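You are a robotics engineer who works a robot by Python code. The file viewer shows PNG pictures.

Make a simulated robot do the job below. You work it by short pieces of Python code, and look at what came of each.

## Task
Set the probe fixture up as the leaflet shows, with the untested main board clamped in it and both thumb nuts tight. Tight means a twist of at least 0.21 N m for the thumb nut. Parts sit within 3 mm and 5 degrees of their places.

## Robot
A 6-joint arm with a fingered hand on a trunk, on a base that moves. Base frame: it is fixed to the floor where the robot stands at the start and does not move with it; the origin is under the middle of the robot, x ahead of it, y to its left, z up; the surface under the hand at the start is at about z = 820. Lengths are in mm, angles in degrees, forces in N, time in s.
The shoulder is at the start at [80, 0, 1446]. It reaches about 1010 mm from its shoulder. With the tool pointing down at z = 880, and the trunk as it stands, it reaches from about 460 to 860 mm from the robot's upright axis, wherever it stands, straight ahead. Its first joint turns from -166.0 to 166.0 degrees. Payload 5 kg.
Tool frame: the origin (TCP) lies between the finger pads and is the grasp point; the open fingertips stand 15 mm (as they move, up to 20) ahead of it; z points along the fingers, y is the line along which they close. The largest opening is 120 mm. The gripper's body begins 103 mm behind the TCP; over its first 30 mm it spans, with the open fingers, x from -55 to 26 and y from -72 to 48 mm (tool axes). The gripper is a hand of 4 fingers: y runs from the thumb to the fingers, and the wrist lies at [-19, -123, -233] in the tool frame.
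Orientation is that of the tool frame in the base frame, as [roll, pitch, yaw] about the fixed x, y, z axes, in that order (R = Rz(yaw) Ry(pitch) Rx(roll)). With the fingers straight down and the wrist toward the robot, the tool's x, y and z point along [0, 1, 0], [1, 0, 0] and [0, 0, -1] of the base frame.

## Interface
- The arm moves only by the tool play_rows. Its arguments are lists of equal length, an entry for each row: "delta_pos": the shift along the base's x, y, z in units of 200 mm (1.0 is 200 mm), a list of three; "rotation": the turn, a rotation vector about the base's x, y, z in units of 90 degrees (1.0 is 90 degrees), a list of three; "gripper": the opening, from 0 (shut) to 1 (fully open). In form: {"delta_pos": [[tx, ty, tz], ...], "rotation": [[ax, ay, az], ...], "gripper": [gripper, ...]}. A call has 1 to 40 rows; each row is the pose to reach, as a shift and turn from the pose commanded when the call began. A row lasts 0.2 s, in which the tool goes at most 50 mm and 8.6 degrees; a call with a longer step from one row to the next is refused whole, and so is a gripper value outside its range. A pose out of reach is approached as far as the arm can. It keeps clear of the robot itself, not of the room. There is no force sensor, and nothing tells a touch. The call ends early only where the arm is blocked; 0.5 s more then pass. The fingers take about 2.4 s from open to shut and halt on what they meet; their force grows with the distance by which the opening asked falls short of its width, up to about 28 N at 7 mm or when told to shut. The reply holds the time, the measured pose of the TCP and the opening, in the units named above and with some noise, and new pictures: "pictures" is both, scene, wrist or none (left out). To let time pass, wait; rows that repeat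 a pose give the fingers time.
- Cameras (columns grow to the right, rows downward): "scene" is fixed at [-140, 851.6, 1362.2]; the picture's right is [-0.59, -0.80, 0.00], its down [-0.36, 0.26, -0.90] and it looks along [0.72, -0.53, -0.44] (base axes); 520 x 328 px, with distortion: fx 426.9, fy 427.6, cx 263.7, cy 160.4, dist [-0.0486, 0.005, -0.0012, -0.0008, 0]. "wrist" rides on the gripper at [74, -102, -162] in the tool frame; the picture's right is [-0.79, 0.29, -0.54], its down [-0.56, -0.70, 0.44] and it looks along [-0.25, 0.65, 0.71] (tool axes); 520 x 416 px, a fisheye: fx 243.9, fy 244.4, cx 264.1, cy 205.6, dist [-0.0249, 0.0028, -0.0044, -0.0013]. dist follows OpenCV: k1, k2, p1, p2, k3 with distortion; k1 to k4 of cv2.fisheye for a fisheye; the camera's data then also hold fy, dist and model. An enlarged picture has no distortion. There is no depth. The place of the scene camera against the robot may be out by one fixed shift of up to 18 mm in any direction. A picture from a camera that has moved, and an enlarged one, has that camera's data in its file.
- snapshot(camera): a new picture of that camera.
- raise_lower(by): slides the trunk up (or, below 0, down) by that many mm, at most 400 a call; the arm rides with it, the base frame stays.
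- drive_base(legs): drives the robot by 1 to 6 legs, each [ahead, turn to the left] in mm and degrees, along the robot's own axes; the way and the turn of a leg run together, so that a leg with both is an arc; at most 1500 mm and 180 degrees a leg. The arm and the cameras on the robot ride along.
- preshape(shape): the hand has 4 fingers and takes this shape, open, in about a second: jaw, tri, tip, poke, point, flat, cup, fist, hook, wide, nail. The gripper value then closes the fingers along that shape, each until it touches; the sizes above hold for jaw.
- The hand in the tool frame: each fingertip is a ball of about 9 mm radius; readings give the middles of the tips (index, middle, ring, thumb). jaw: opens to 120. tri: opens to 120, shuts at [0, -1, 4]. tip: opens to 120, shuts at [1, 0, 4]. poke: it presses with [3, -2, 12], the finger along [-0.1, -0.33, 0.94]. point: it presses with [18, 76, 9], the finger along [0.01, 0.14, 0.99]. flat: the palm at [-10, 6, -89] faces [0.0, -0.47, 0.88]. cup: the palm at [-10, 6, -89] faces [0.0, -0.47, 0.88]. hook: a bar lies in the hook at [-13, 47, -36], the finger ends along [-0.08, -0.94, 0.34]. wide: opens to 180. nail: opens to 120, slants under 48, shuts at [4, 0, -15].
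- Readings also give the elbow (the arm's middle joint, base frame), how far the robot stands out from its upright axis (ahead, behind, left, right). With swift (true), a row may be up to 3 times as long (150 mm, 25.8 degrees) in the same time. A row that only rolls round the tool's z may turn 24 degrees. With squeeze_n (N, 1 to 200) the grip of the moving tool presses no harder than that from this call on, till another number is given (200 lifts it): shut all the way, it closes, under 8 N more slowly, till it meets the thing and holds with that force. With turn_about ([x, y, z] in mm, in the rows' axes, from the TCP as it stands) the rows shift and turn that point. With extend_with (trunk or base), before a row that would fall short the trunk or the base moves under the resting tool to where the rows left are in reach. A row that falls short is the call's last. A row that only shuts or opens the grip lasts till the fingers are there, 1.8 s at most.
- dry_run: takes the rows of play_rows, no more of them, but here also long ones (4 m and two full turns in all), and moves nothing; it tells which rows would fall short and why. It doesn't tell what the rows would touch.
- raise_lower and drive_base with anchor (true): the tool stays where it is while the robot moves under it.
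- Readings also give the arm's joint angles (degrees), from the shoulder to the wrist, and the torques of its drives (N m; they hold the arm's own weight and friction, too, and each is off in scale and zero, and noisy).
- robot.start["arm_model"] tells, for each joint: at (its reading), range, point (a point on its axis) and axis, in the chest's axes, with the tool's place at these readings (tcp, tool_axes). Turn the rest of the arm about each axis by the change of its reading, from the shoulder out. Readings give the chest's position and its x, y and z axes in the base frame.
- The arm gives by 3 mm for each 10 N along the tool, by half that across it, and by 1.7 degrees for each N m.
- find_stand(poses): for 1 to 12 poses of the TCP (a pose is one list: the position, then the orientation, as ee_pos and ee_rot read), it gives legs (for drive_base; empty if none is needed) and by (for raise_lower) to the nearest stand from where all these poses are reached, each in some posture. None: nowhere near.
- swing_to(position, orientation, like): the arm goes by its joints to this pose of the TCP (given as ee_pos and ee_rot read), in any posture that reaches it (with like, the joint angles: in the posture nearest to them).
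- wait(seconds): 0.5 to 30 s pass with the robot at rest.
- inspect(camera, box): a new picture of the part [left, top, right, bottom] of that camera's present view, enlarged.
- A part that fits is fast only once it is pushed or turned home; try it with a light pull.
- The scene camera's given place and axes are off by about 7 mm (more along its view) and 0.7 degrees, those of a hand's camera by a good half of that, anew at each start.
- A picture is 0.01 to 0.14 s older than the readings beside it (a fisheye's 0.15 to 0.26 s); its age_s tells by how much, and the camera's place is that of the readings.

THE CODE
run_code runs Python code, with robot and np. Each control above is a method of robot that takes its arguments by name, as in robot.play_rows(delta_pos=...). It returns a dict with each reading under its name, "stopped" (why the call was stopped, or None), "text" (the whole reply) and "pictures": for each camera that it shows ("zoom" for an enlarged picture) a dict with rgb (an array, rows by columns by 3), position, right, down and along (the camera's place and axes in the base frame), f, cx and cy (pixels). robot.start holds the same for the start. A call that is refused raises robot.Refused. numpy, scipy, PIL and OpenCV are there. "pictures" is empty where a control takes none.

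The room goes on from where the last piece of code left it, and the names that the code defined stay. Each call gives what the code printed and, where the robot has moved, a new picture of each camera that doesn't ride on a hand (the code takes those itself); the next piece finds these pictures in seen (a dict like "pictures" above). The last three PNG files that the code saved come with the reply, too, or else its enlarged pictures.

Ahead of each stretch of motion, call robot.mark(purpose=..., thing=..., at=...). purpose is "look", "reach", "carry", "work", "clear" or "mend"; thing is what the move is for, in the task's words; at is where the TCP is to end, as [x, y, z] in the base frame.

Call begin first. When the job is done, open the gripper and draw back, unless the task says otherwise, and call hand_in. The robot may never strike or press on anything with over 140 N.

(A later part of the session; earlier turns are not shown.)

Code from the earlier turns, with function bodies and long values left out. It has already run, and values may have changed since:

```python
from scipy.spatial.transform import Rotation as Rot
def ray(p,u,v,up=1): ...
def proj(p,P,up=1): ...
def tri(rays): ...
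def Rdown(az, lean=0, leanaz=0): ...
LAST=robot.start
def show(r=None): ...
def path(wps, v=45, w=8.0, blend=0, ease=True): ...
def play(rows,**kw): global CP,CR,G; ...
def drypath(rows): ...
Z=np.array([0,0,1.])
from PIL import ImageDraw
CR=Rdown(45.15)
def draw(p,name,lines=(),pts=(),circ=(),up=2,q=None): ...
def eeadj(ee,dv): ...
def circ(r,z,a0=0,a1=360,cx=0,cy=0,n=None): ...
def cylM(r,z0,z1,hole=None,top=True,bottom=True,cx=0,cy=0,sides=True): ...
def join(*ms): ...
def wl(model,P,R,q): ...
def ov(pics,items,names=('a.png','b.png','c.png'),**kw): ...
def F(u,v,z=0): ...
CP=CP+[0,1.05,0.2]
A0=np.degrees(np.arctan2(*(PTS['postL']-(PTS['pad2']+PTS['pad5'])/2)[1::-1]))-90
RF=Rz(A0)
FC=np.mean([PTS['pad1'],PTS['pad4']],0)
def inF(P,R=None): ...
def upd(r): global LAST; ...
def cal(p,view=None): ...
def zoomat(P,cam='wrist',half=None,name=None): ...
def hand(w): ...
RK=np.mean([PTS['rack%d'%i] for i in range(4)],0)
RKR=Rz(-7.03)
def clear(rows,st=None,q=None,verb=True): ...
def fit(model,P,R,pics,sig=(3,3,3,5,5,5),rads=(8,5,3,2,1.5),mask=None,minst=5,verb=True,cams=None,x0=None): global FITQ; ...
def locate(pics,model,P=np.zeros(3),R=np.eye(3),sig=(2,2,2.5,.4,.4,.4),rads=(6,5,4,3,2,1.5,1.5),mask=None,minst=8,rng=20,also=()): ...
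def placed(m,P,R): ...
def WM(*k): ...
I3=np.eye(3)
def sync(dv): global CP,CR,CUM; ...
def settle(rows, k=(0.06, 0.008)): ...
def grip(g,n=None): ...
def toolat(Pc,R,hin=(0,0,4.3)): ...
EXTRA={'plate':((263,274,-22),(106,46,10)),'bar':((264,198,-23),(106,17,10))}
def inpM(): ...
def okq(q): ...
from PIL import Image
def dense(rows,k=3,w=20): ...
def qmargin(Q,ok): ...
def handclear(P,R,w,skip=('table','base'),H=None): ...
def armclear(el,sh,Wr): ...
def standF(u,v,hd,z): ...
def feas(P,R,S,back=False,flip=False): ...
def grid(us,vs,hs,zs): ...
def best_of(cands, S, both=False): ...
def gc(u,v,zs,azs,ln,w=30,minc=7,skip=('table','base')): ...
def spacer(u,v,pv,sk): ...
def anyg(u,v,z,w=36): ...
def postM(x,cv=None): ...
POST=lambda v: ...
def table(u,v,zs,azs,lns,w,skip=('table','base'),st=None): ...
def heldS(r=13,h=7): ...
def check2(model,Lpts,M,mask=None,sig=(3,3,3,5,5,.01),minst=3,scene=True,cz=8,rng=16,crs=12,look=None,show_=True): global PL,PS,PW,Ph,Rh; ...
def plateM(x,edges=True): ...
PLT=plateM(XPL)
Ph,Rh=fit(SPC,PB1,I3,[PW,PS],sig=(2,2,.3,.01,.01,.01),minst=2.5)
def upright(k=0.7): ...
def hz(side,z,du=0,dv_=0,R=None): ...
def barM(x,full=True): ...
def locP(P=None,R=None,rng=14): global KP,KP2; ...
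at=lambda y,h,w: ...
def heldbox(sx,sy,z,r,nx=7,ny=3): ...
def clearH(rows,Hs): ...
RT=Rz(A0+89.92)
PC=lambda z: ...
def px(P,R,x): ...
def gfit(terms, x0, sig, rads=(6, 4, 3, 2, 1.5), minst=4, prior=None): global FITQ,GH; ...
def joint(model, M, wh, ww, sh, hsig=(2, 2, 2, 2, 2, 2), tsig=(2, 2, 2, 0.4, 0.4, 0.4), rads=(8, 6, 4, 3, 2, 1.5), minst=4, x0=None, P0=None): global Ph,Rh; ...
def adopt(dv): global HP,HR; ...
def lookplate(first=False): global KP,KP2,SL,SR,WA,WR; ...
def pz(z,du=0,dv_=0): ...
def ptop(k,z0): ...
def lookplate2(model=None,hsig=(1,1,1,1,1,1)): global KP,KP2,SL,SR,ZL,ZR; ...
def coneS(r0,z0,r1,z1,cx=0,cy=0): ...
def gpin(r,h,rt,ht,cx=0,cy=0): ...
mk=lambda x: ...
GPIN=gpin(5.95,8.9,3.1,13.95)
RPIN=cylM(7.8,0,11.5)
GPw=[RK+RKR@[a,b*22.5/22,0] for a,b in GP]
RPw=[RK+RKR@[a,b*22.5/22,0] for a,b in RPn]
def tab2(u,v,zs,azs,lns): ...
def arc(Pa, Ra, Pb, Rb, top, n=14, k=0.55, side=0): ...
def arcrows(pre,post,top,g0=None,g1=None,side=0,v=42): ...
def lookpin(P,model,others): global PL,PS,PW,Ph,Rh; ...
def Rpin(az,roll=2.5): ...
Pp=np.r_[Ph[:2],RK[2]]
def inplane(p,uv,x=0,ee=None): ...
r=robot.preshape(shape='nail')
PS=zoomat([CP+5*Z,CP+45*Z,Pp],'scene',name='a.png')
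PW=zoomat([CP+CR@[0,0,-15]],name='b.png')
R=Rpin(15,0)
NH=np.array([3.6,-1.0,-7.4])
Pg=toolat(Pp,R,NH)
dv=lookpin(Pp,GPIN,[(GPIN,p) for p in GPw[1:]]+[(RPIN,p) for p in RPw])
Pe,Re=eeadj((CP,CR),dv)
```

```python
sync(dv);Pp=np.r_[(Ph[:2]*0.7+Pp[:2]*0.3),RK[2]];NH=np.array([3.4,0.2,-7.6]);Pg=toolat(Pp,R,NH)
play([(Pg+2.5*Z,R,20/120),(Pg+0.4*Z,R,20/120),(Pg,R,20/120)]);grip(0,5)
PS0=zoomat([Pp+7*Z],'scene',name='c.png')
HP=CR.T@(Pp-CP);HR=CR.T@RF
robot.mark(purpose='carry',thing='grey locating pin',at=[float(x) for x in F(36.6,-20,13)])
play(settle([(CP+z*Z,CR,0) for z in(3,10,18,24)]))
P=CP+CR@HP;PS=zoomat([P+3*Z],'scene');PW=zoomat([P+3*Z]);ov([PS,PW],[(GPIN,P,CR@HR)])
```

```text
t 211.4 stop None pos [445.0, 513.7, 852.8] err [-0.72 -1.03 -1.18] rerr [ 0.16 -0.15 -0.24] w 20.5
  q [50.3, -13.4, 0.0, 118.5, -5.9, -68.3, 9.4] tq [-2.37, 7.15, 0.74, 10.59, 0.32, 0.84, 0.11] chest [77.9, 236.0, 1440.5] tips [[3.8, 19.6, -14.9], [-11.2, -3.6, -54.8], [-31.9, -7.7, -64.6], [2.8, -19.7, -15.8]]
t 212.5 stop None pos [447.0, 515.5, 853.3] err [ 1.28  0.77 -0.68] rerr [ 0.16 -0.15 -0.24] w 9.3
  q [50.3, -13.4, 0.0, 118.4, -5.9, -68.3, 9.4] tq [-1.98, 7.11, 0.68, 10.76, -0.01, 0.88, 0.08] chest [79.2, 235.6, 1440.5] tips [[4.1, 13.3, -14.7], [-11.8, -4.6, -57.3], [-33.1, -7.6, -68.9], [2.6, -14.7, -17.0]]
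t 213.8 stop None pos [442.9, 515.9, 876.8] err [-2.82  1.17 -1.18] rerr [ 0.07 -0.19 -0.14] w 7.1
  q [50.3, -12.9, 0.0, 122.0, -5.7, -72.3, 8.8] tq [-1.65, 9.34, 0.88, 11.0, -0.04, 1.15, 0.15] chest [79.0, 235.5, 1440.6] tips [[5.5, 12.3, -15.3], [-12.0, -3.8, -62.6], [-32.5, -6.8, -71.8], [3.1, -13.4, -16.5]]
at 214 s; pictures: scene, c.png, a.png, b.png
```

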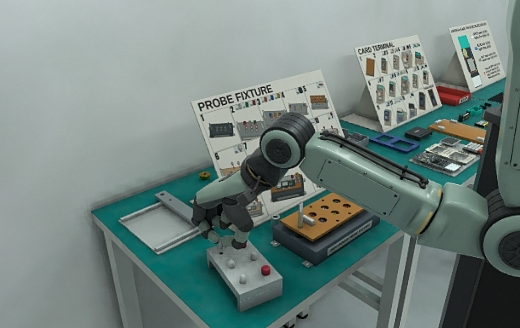

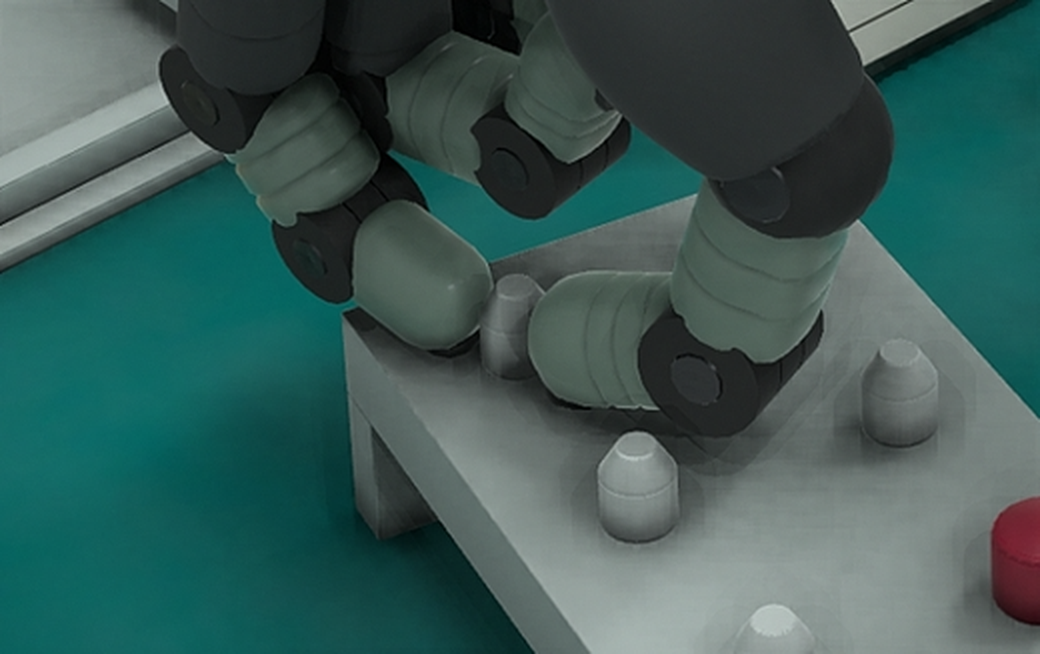

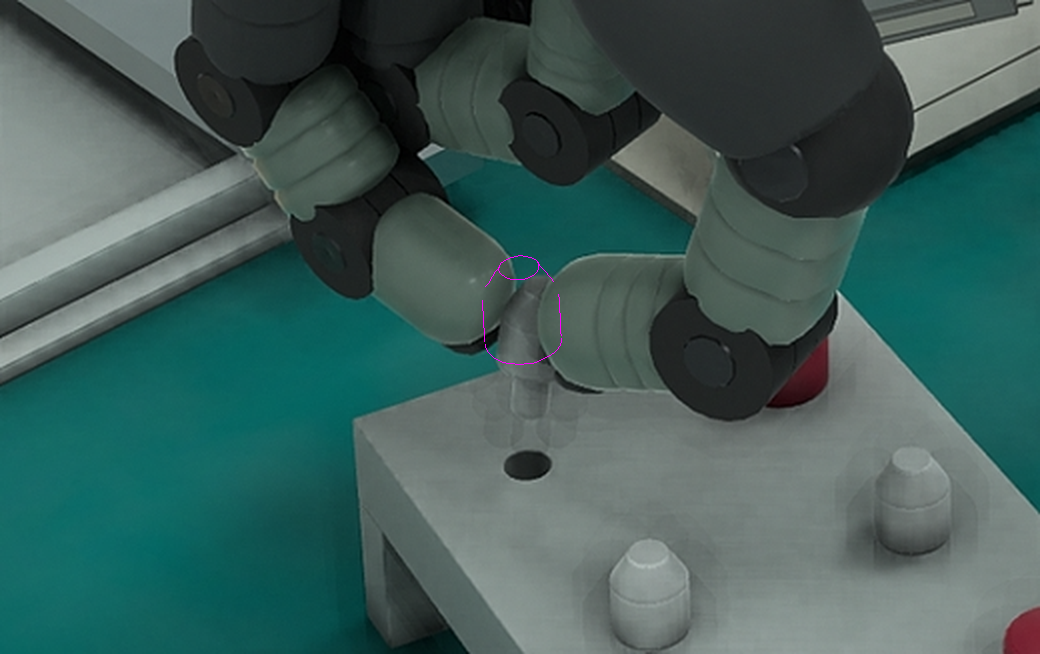

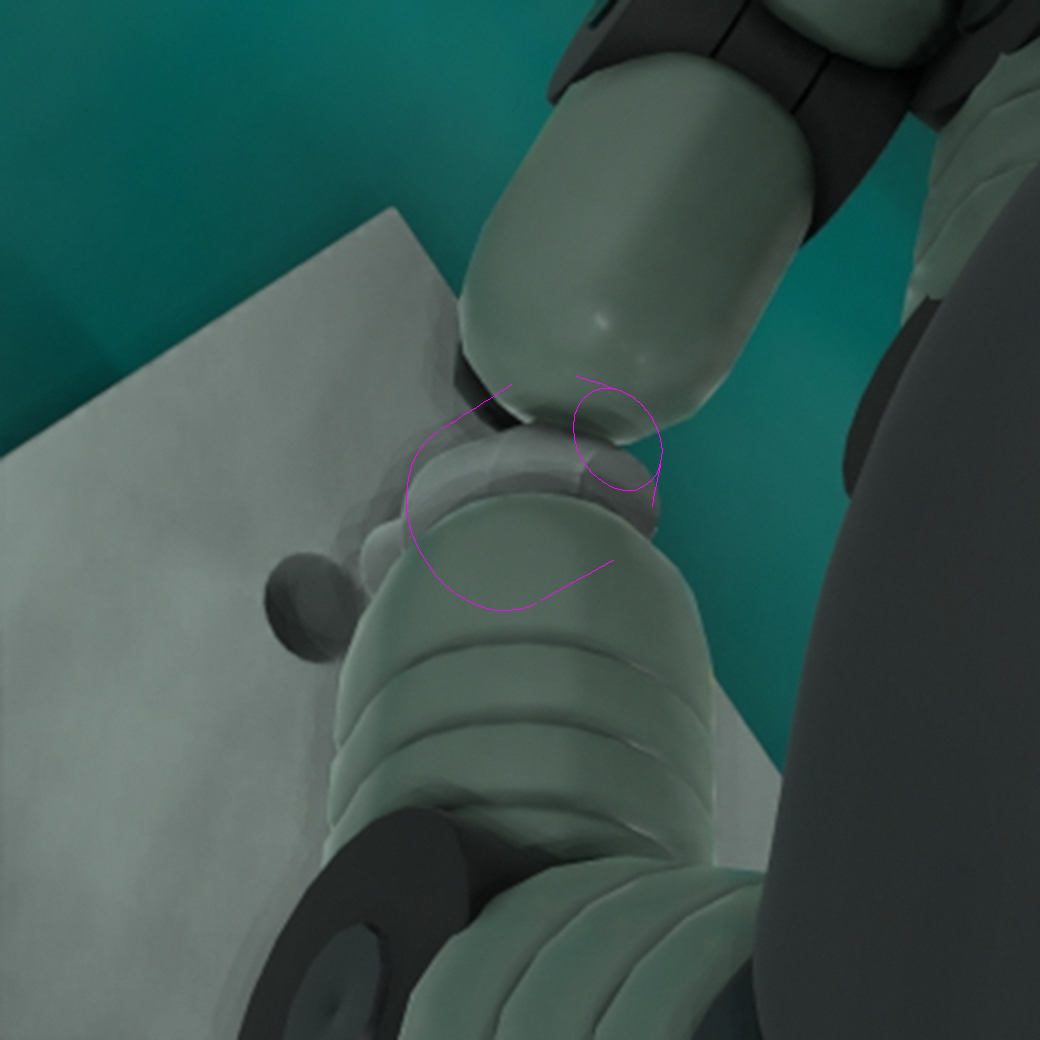

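```python
def pinM(sl=8.0,sr=2.9):
    s=cylM(sr,-sl,-0.5,top=False);return join(GPIN,s)
GPS=pinM()
PS=zoomat([P+3*Z],'scene');PW=zoomat([P+3*Z]);PL=zoomat([RK+RKR@[a,b,0] for a in(-70,70) for b in(-42,42)])
M=join(WM('rack'),*[placed(GPIN,p,I3) for p in GPw[1:]],*[placed(RPIN,p,I3) for p in RPw])
dv=locate([PL],M,rng=14,minst=3,also=[PW])
def big(p,name,c,half=130,k=4,items=(),circ=()):
    q=cal(p);u,v=proj(q,c)[0];x0,y0=int(round(u-half)),int(round(v-half));im=Image.fromarray(np.asarray(p['rgb']).astype(np.uint8)).crop((x0,y0,x0+2*half,y0+2*half))
    a=np.asarray(im).astype(float);lo,hi=np.percentile(a,[1,99]);im=Image.fromarray(np.clip((a-lo)/(hi-lo)*255,0,255).astype(np.uint8)).resize((2*half*k,2*half*k),Image.LANCZOS);d=ImageDraw.Draw(im)
    for m,P_,R_ in items:
        for L in wl(m,P_,R_,q): d.line([tuple((x+0.5-[x0,y0])*k) for x in proj(q,L)],fill=(255,0,255),width=1)
    im.save(name);p['big']=(x0,y0,k)
def bray(p,uv): x0,y0,k=p['big'];return ray(cal(p),uv[0]/k+x0-0.5,uv[1]/k+y0-0.5)
big(PS,'a.png',P+2*Z,65,8);big(PW,'b.png',P+4*Z,130,4)
```

```text
tool true-cmd [-1.34 -0.1  -0.88 -0.05 -0.01 -0.15] sd [0.08 0.15 0.35 0.27 0.22 0.1 ] n [525] inl 0.95
at 214 s; pictures: a.png, b.png
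```

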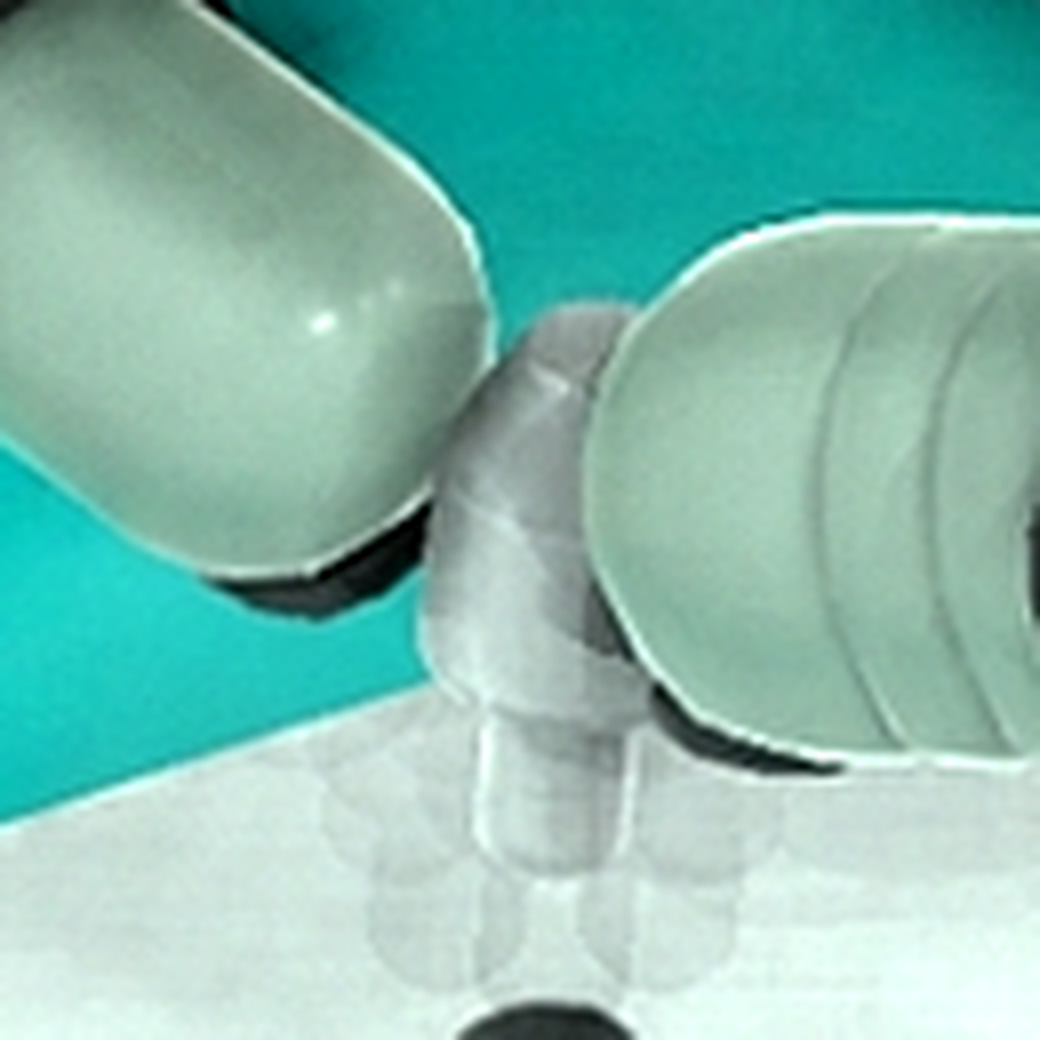

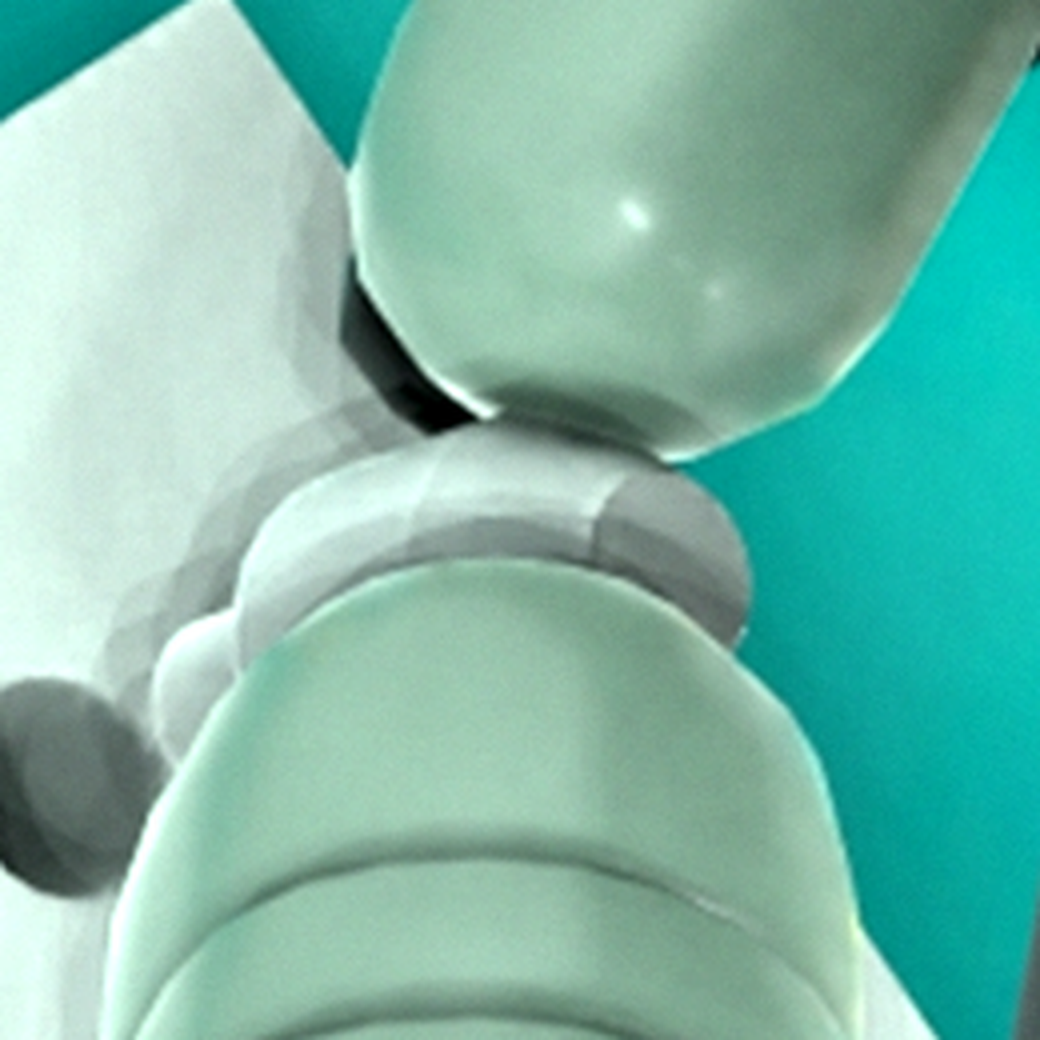

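```python
def pinM(sl=8.0,sr=2.95,ch=1.0):
    s=cylM(sr,-sl+ch,-1.0,top=False,bottom=False);k=coneS(sr-ch,-sl,sr,-sl+ch)
    def m(cam):
        a=np.degrees(np.arctan2(cam[1],cam[0]));return GPIN(cam)+s(cam)+[circ(sr-ch*0.6,-sl+0.3*ch,a-70,a+70)]
    return m
Pe,Re=eeadj((CP,CR),dv);P0=Pe+Re@HP;best=[]
for sl in (7,8,9,10):
  for dz in (-1,-2):
    Pi=P0+dz*Z+Re@[0,-1,0];Ri=Rot.from_rotvec(Re@[np.radians(-4),0,0]).as_matrix()@Re@HR
    Ph,Rh=fit(pinM(sl),Pi,Ri,[PS,PW],sig=(1.5,1.5,1.5,5,5,.01),minst=2,rads=(6,5,4,3,2,1.5),verb=False);print(sl,dz,(Re.T@(Ph-Pe)).round(2),(Re.T@Rh[:,2]*57.3).round(1),FITQ[-25:])
    best.append((Ph,Rh))
Ph,Rh=best[3]
big(PS,'a.png',P+2*Z,65,8,[(pinM(8),Ph,Rh)]);big(PW,'b.png',P+4*Z,130,4,[(pinM(8),Ph,Rh)])
```

```text
7 -1 [ 2.79 -0.95 -6.32] [ -5.1  -6.3 -56.7] 0.01] n [41, 59] inl 0.82
7 -2 [ 2.56 -0.56 -5.63] [ -5.4  -5.8 -56.7] 0.01] n [39, 58] inl 0.89
8 -1 [ 2.8  -0.94 -6.25] [ -5.3  -6.2 -56.7] 0.01] n [41, 59] inl 0.81
8 -2 [ 2.5  -0.45 -5.46] [ -5.5  -5.8 -56.7] 0.01] n [42, 60] inl 0.85
9 -1 [ 2.78 -0.89 -6.12] [ -5.5  -6.  -56.7] 0.01] n [43, 63] inl 0.76
9 -2 [ 2.87 -0.88 -5.41] [ -7.7  -3.5 -56.7] 0.01] n [51, 59] inl 0.79
10 -1 [ 2.81 -0.91 -5.97] [ -6.1  -5.3 -56.7] 0.01] n [52, 63] inl 0.84
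10 -2 [ 2.66 -0.67 -5.63] [ -6.   -5.3 -56.7] 0.01] n [52, 64] inl 0.86
at 214 s; pictures: a.png, b.png
```

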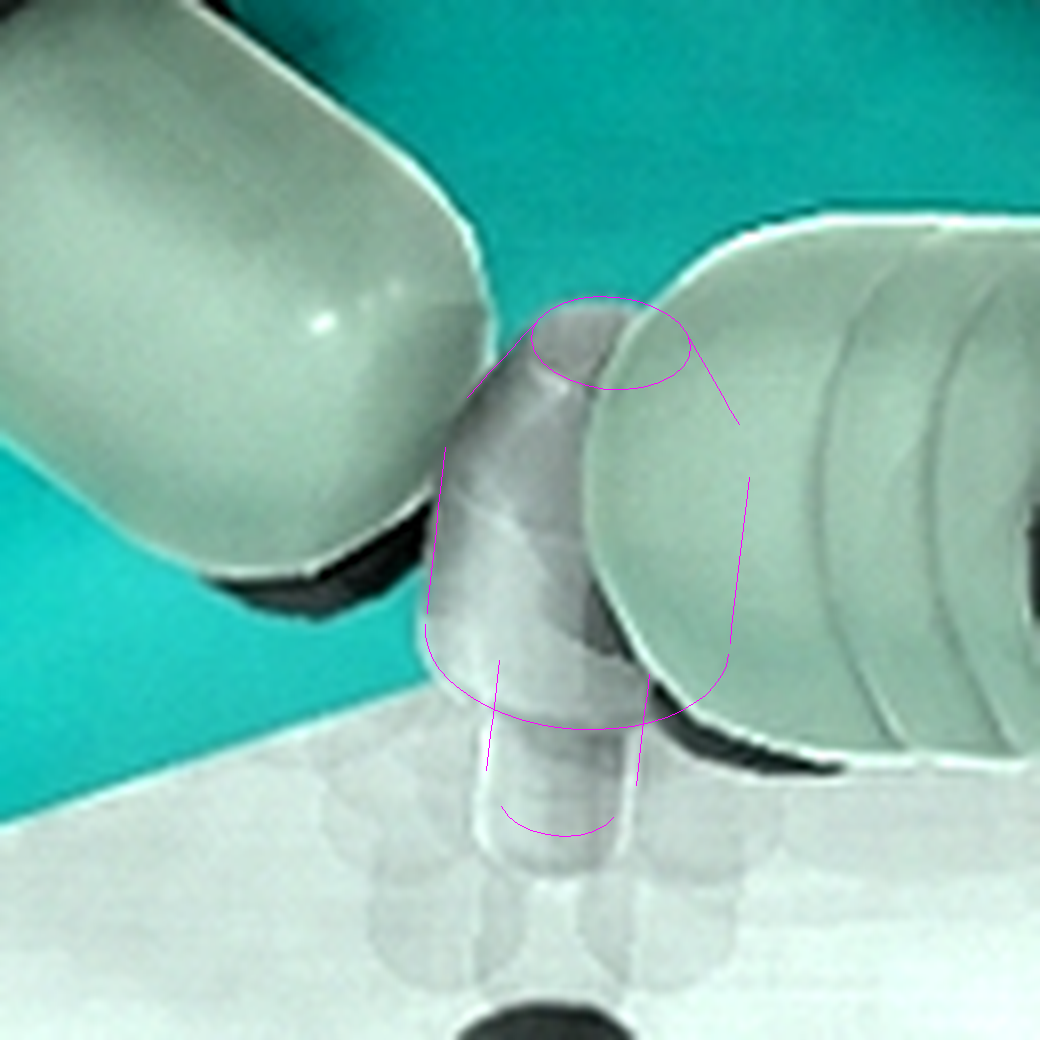

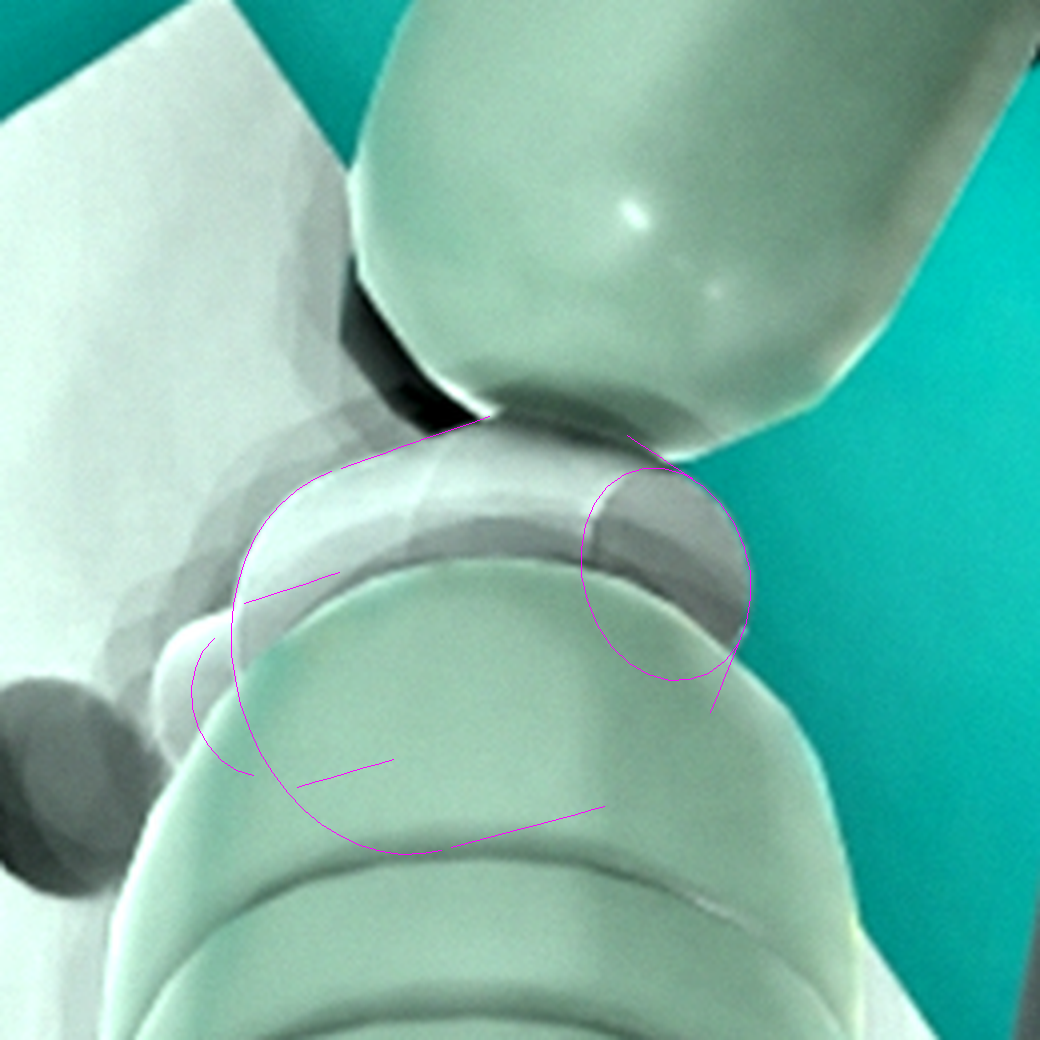

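```python
GPS=pinM(10)
Ph,Rh=fit(GPS,*best[7],[PS,PW],sig=(1.5,1.5,1.5,5,5,.01),minst=2,rads=(4,3,2,1.5));adopt(dv);print(HP,HR[:,2]*57.3)
SPf=zoomat([F(a,b,20) for a in(-45,45) for b in(-105,105)],'scene')
P2,R2=fit(PLT,F(0.07,0.07,20),RT,[SPf],sig=(.4,.4,.1,.05,.05,.2));print(inF(P2,R2));PPf,RPf=P2,R2
HOLE=[PPf+RPf@[a,b,0] for a,b in((-20,-36.6),(20,-36.6),(-20,36.6),(20,36.6))];print([inF(h) for h in HOLE])
def standup(az,k=1.0):
    R=Rdown(A0+az);a=R@HR[:,2];return Rot.from_rotvec(np.cross(a,Z)*k).as_matrix()@R
R3=standup(15,0.85);P3=HOLE[0]+13.5*Z-R3@HP
rows=arcrows([],[(P3+20*Z,R3,0,25),(P3,R3,0,12)],FC[2]+100,side=22)
t=drypath(rows);print(len(rows),t);D=dense(rows,w=14)
def handN(w):
    a=w/2+9
    C=[((3.5,a,-15),(4,a+22,-25),9,11),((4,a+22,-25),(7,a+34,-52),11,12),((7,a+34,-52),(8,38,-96),12,14),((3,-a,-17),(3,-a-28,-29),10,13),((3,-a-28,-29),(0,-a-34,-62),13,16),((0,-a-34,-62),(0,-40,-110),16,22)]
    S_=[np.r_[np.array(p)*(1-t)+np.array(q)*t,r0*(1-t)+r1*t] for p,q,r0,r1 in C for t in np.linspace(0,1,5)]
    return np.vstack([S_,hand0(w)[30:]])
hand0=hand;hand=handN
b=clear(D)[0];print(clearH(D,np.array([np.r_[HP+HR@[0,0,-6],4]])))
```

```text
fit d [ 0.1  -0.01 -0.14  0.25  0.19  0.  ] sd [0.41 0.1  0.5  0.55 0.68 0.01] n [53, 65] inl 0.87
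[ 2.61 -0.57 -5.48] [ -6.34  -5.17 -56.71]
fit d [ 0.2  -0.88  0.1   0.01 -0.03 -0.06] sd [0.11 0.12 0.09 0.04 0.04 0.07] n [1137] inl 1.00
uvz [ 0.18 -0.82 20.1 ] rot [-0.02 -0.03 89.86]
['uvz [ 36.73 -20.91  20.12]', 'uvz [36.82 19.09 20.12]', 'uvz [-36.47 -20.74  20.08]', 'uvz [-36.38  19.26  20.08]']
13 every row is in reach
clear {'rack': (27.5, 0, 0), 'plateF': (14.1, 37, 0), 'pin0': (15.1, 0, 0), 'pin1': (23.2, 0, 16), 'pin3': (26.2, 0, 19), 'pin4': (29.2, 0, 15)} ikerr 0.0001 qend [101. -12.   0. 124.  18. -84. -42.] J6 min -92.0
{'base': (23.6, 37), 'rack': (17.0, 0), 'plateF': (3.6, 37), 'pin0': (3.0, 0)}
at 214 s; pictures: scene, 1078_zoom.png
```

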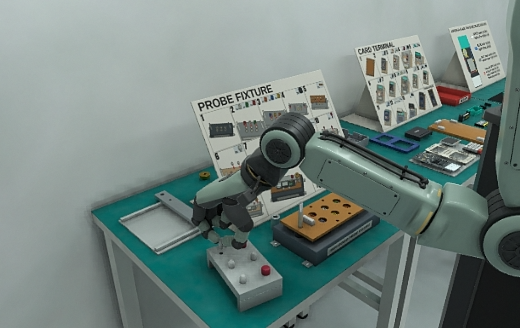

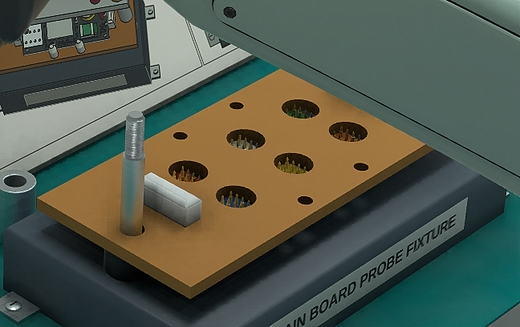

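```python
EXTRA.pop('pin0');play(rows)
PLACED=[]
def lookins(model,Htgt,M,Lpts,hsig=(.6,.6,.8,2.5,2.5,.01),rng=12,zc=0,tip=-10):
    global PS,PW,PLs,Ph,Rh
    P=CP+CR@HP;c=(P+Htgt)/2+zc*Z
    PS=zoomat([c],'scene');PW=zoomat([c]);PLs=[zoomat(L) for L in Lpts]
    dv=locate(PLs+[PW],M,rng=rng,minst=4,rads=(8,6,4,3,2,1.5,1.5));Pe,Re=eeadj((CP,CR),dv)
    P,R=Pe+Re@HP,Re@HR;print('by hand pose: tip',(RF.T@(P+R@[0,0,tip]-Htgt)).round(2),'axis',(RF.T@R[:,2]*57.3)[:2].round(1))
    Ph,Rh=fit(model,P,R,[PS,PW],sig=(hsig[0],hsig[1],hsig[2],hsig[3],hsig[4],.01),minst=2,rads=(6,5,4,3,2,1.5))
    print('seen: tip',(RF.T@(Ph+Rh@[0,0,tip]-Htgt)).round(2),'base',(RF.T@(Ph-Htgt)).round(2),'axis',(RF.T@Rh[:,2]*57.3)[:2].round(1))
    it=[(model,Ph,Rh),(M,np.zeros(3),I3)];big(PS,'a.png',c,87,6,it);big(PW,'b.png',c,174,3,it);return dv
LPL=[[F(a,b,20) for a in(-45,45) for b in(-5,60)],[F(a,b,20) for a in(-45,20) for b in(-60,10)]]
MPL=lambda:placed(PLT,PPf,RPf)
dv=lookins(GPS,HOLE[0],MPL(),LPL)
```

```text
t 216.5 stop None pos [455.6, 245.5, 882.1] err [ 0.25  0.86 -1.07] rerr [ 0.47 -0.14  0.18] w 6.0
  q [101.5, -11.8, 0.0, 123.5, 18.4, -83.9, -41.7] tq [-2.15, 8.47, 0.75, 11.12, 0.74, 0.85, 0.17] chest [78.8, 235.6, 1440.6] tips [[4.5, 11.0, -15.0], [-11.0, -2.8, -67.5], [-33.2, -6.8, -75.3], [3.1, -13.4, -16.5]]
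tool true-cmd [ 2.12 -0.59 -1.92  0.27 -0.12  0.05] sd [0.03 0.03 0.06 0.06 0.08 0.03] n [847, 664, 141] inl 0.97
by hand pose: tip [ 2.15 -0.58  1.59] axis [-0.7 -1.4]
fit d [-0.08  0.16 -1.1   0.37  1.78  0.  ] sd [0.26 0.11 0.34 0.62 0.68 0.01] n [65, 59] inl 0.88
seen: tip [ 1.79 -0.32  0.49] base [ 1.98 -0.66 10.48] axis [ 1.1 -2. ]
at 217 s; pictures: scene, a.png, b.png
```

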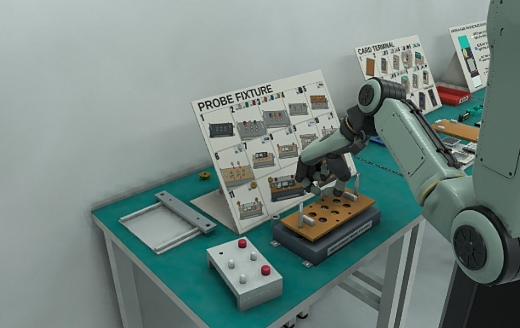

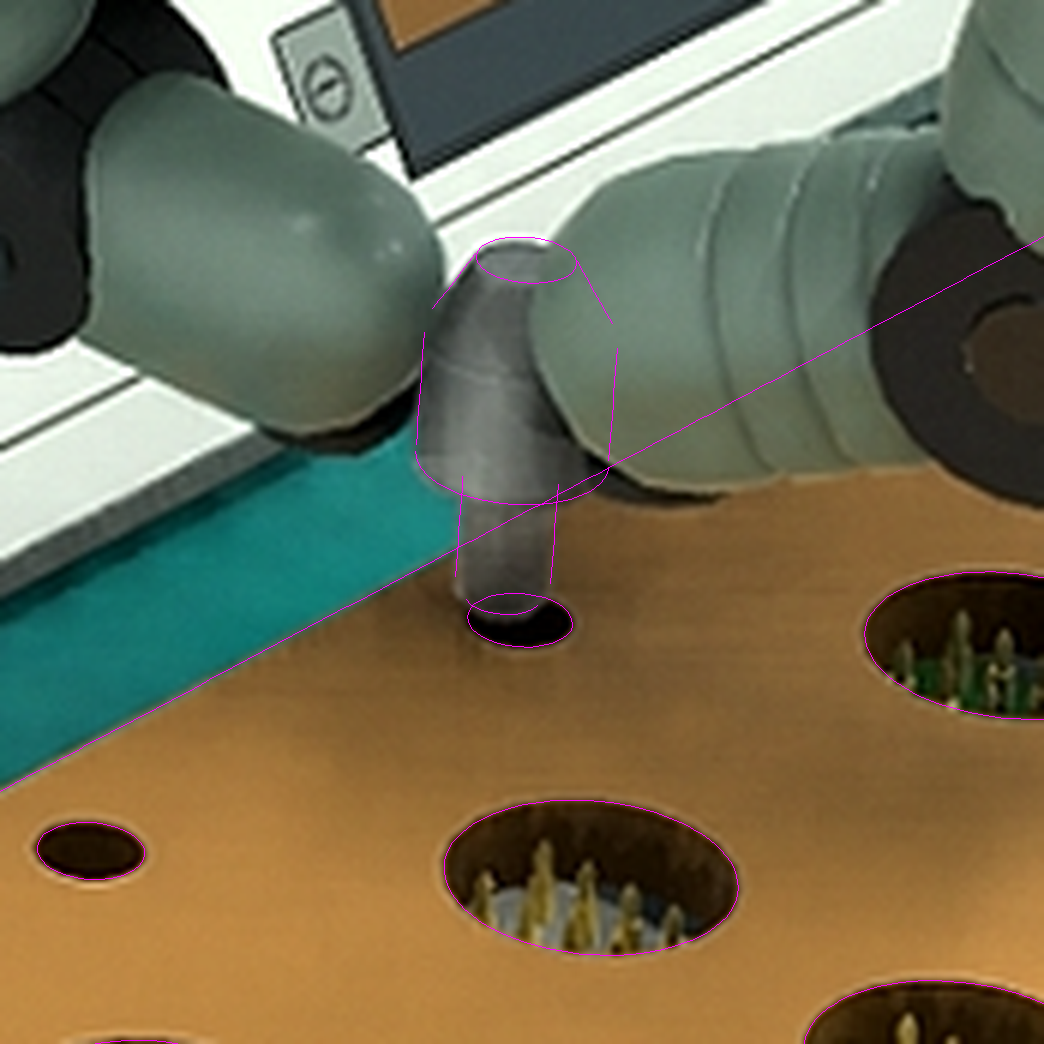

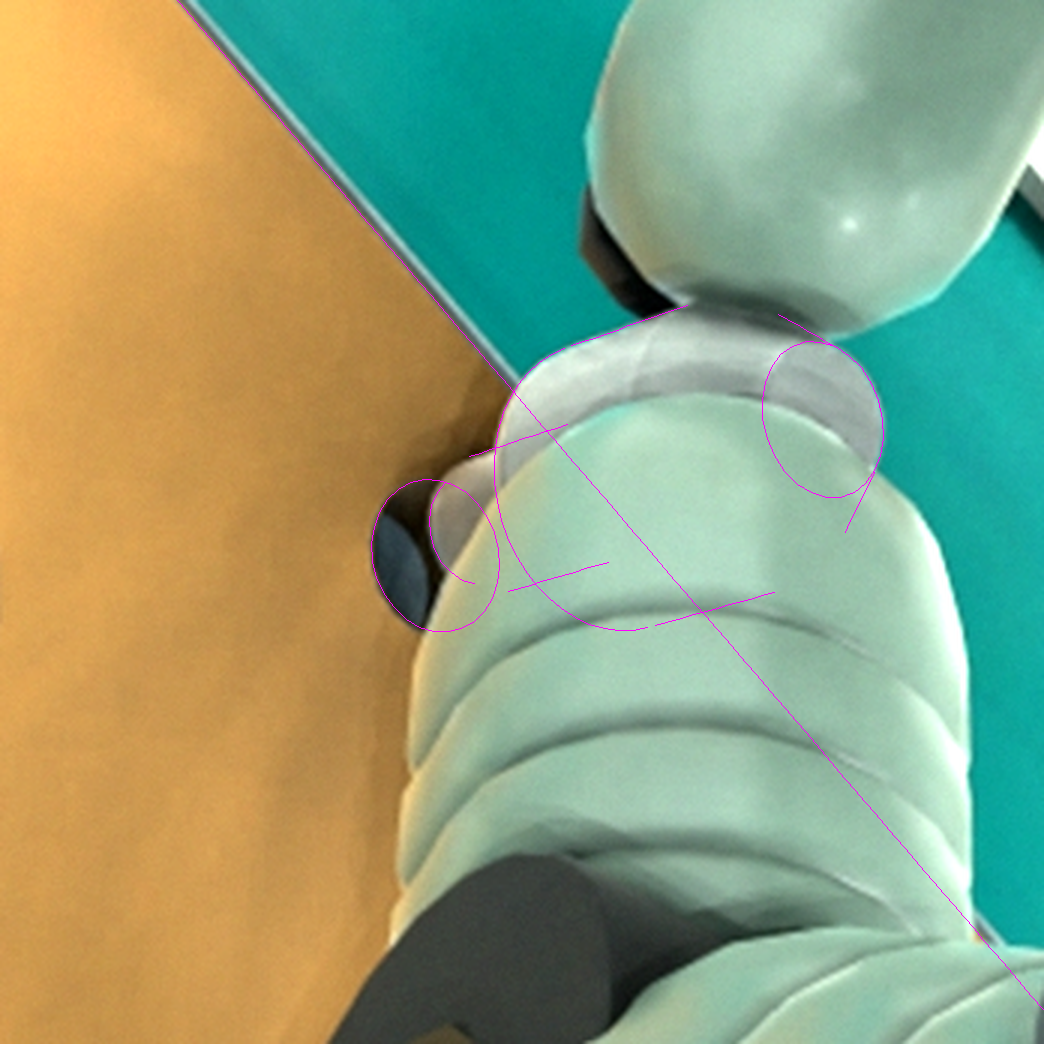

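```python
adopt(dv)
def tipto(H,z,R=None,d=np.zeros(3),tip=-10):
    R=CR if R is None else R;return (H+d+z*Z-R@(HP+HR@[0,0,tip]),R,0)
play(settle([tipto(HOLE[0],0.6),tipto(HOLE[0],0.2)]))
dv=lookins(GPS,HOLE[0],MPL(),LPL)
```

```text
t 217.4 stop None pos [454.3, 244.9, 880.7] err [-1.36  0.71 -0.26] rerr [ 0.2  -0.03  0.13] w 6.0
  q [101.7, -11.9, 0.0, 123.7, 18.4, -83.9, -41.8] tq [-1.77, 9.25, 0.73, 10.94, 0.77, 0.76, 0.15] chest [79.0, 235.5, 1440.6] tips [[4.5, 11.0, -15.0], [-11.0, -2.8, -67.5], [-33.2, -6.8, -75.3], [3.1, -13.4, -16.5]]
tool true-cmd [ 0.37 -0.03  0.03 -0.04  0.18 -0.01] sd [0.03 0.03 0.07 0.06 0.08 0.03] n [847, 655, 143] inl 0.97
by hand pose: tip [ 0.35 -0.07  0.23] axis [ 1.3 -1.9]
fit d [ 0.12 -0.01 -0.13  0.35  0.23 -0.  ] sd [0.22 0.1  0.26 0.58 0.72 0.01] n [70, 60] inl 0.92
seen: tip [ 0.44 -0.03  0.1 ] base [ 0.69 -0.43 10.09] axis [ 1.4 -2.3]
at 217 s; pictures: scene, a.png, b.png
```

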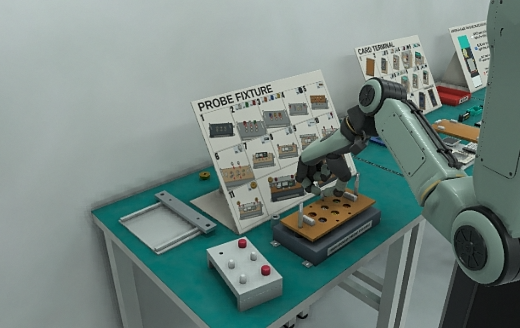

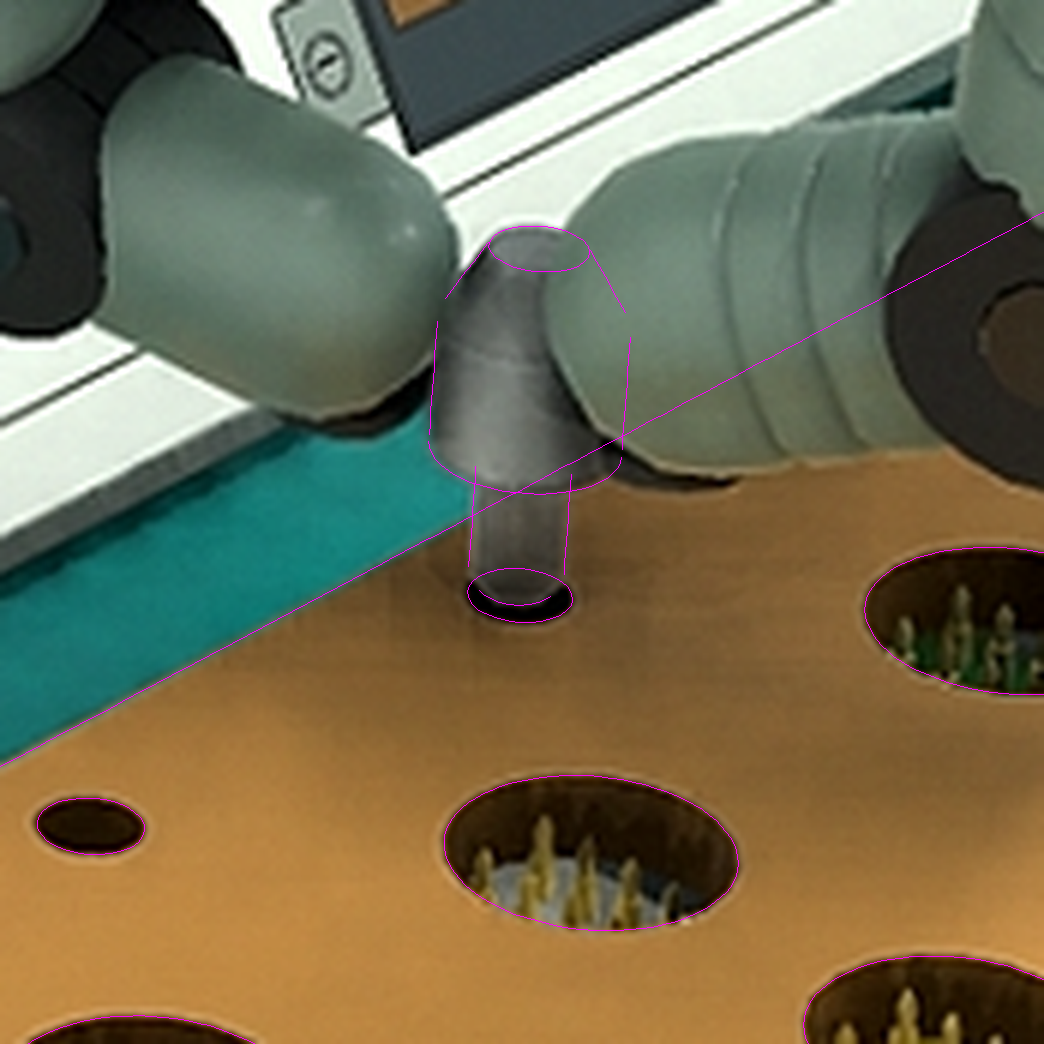

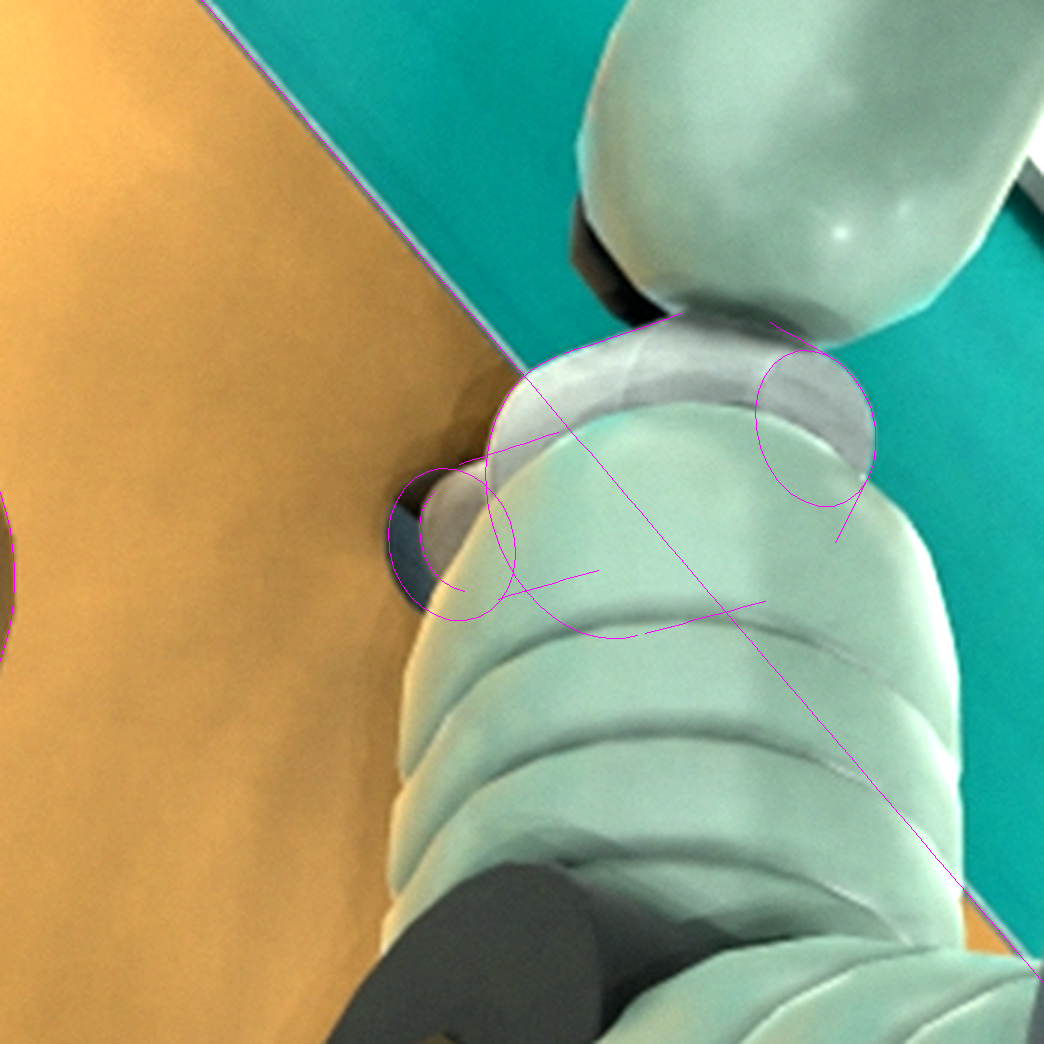

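```python
adopt(dv)
def slidein(H,L=10,over=0.4,ds=None):
    ds=ds or (0.8,2.5,5,8,L+over);return settle([tipto(H,0,tip=-L+d) for d in ds])
play(slidein(HOLE[0]))
dv=lookins(GPIN,HOLE[0],MPL(),LPL,hsig=(1,1,2,3,3,.01),zc=5,tip=0)
```

```text
t 218.9 stop None pos [453.9, 245.4, 871.1] err [-1.39  0.86  0.6 ] rerr [ 0.24 -0.21  0.14] w 6.0
  q [101.6, -12.4, 0.0, 122.4, 18.5, -82.1, -42.3] tq [-1.7, 8.43, 0.68, 10.87, 0.8, 0.74, 0.12] chest [79.0, 235.6, 1440.6] tips [[4.5, 11.0, -15.0], [-11.0, -2.8, -67.5], [-33.2, -6.8, -75.3], [3.1, -13.4, -16.5]]
tool true-cmd [ 0.14  0.48  1.39  0.03 -0.15  0.01] sd [0.03 0.03 0.06 0.06 0.07 0.03] n [830, 640, 125] inl 0.98
by hand pose: tip [0.17 0.48 0.99] axis [ 1.3 -2.3]
fit d [ 0.2  -0.34 -0.66 -0.94  0.5   0.  ] sd [0.35 0.15 0.46 0.97 1.49 0.01] n [47, 41] inl 0.90
seen: tip [0.33 0.11 0.33] base [0.33 0.11 0.33] axis [ 1.9 -1.4]
at 219 s; pictures: scene, a.png, b.png
```

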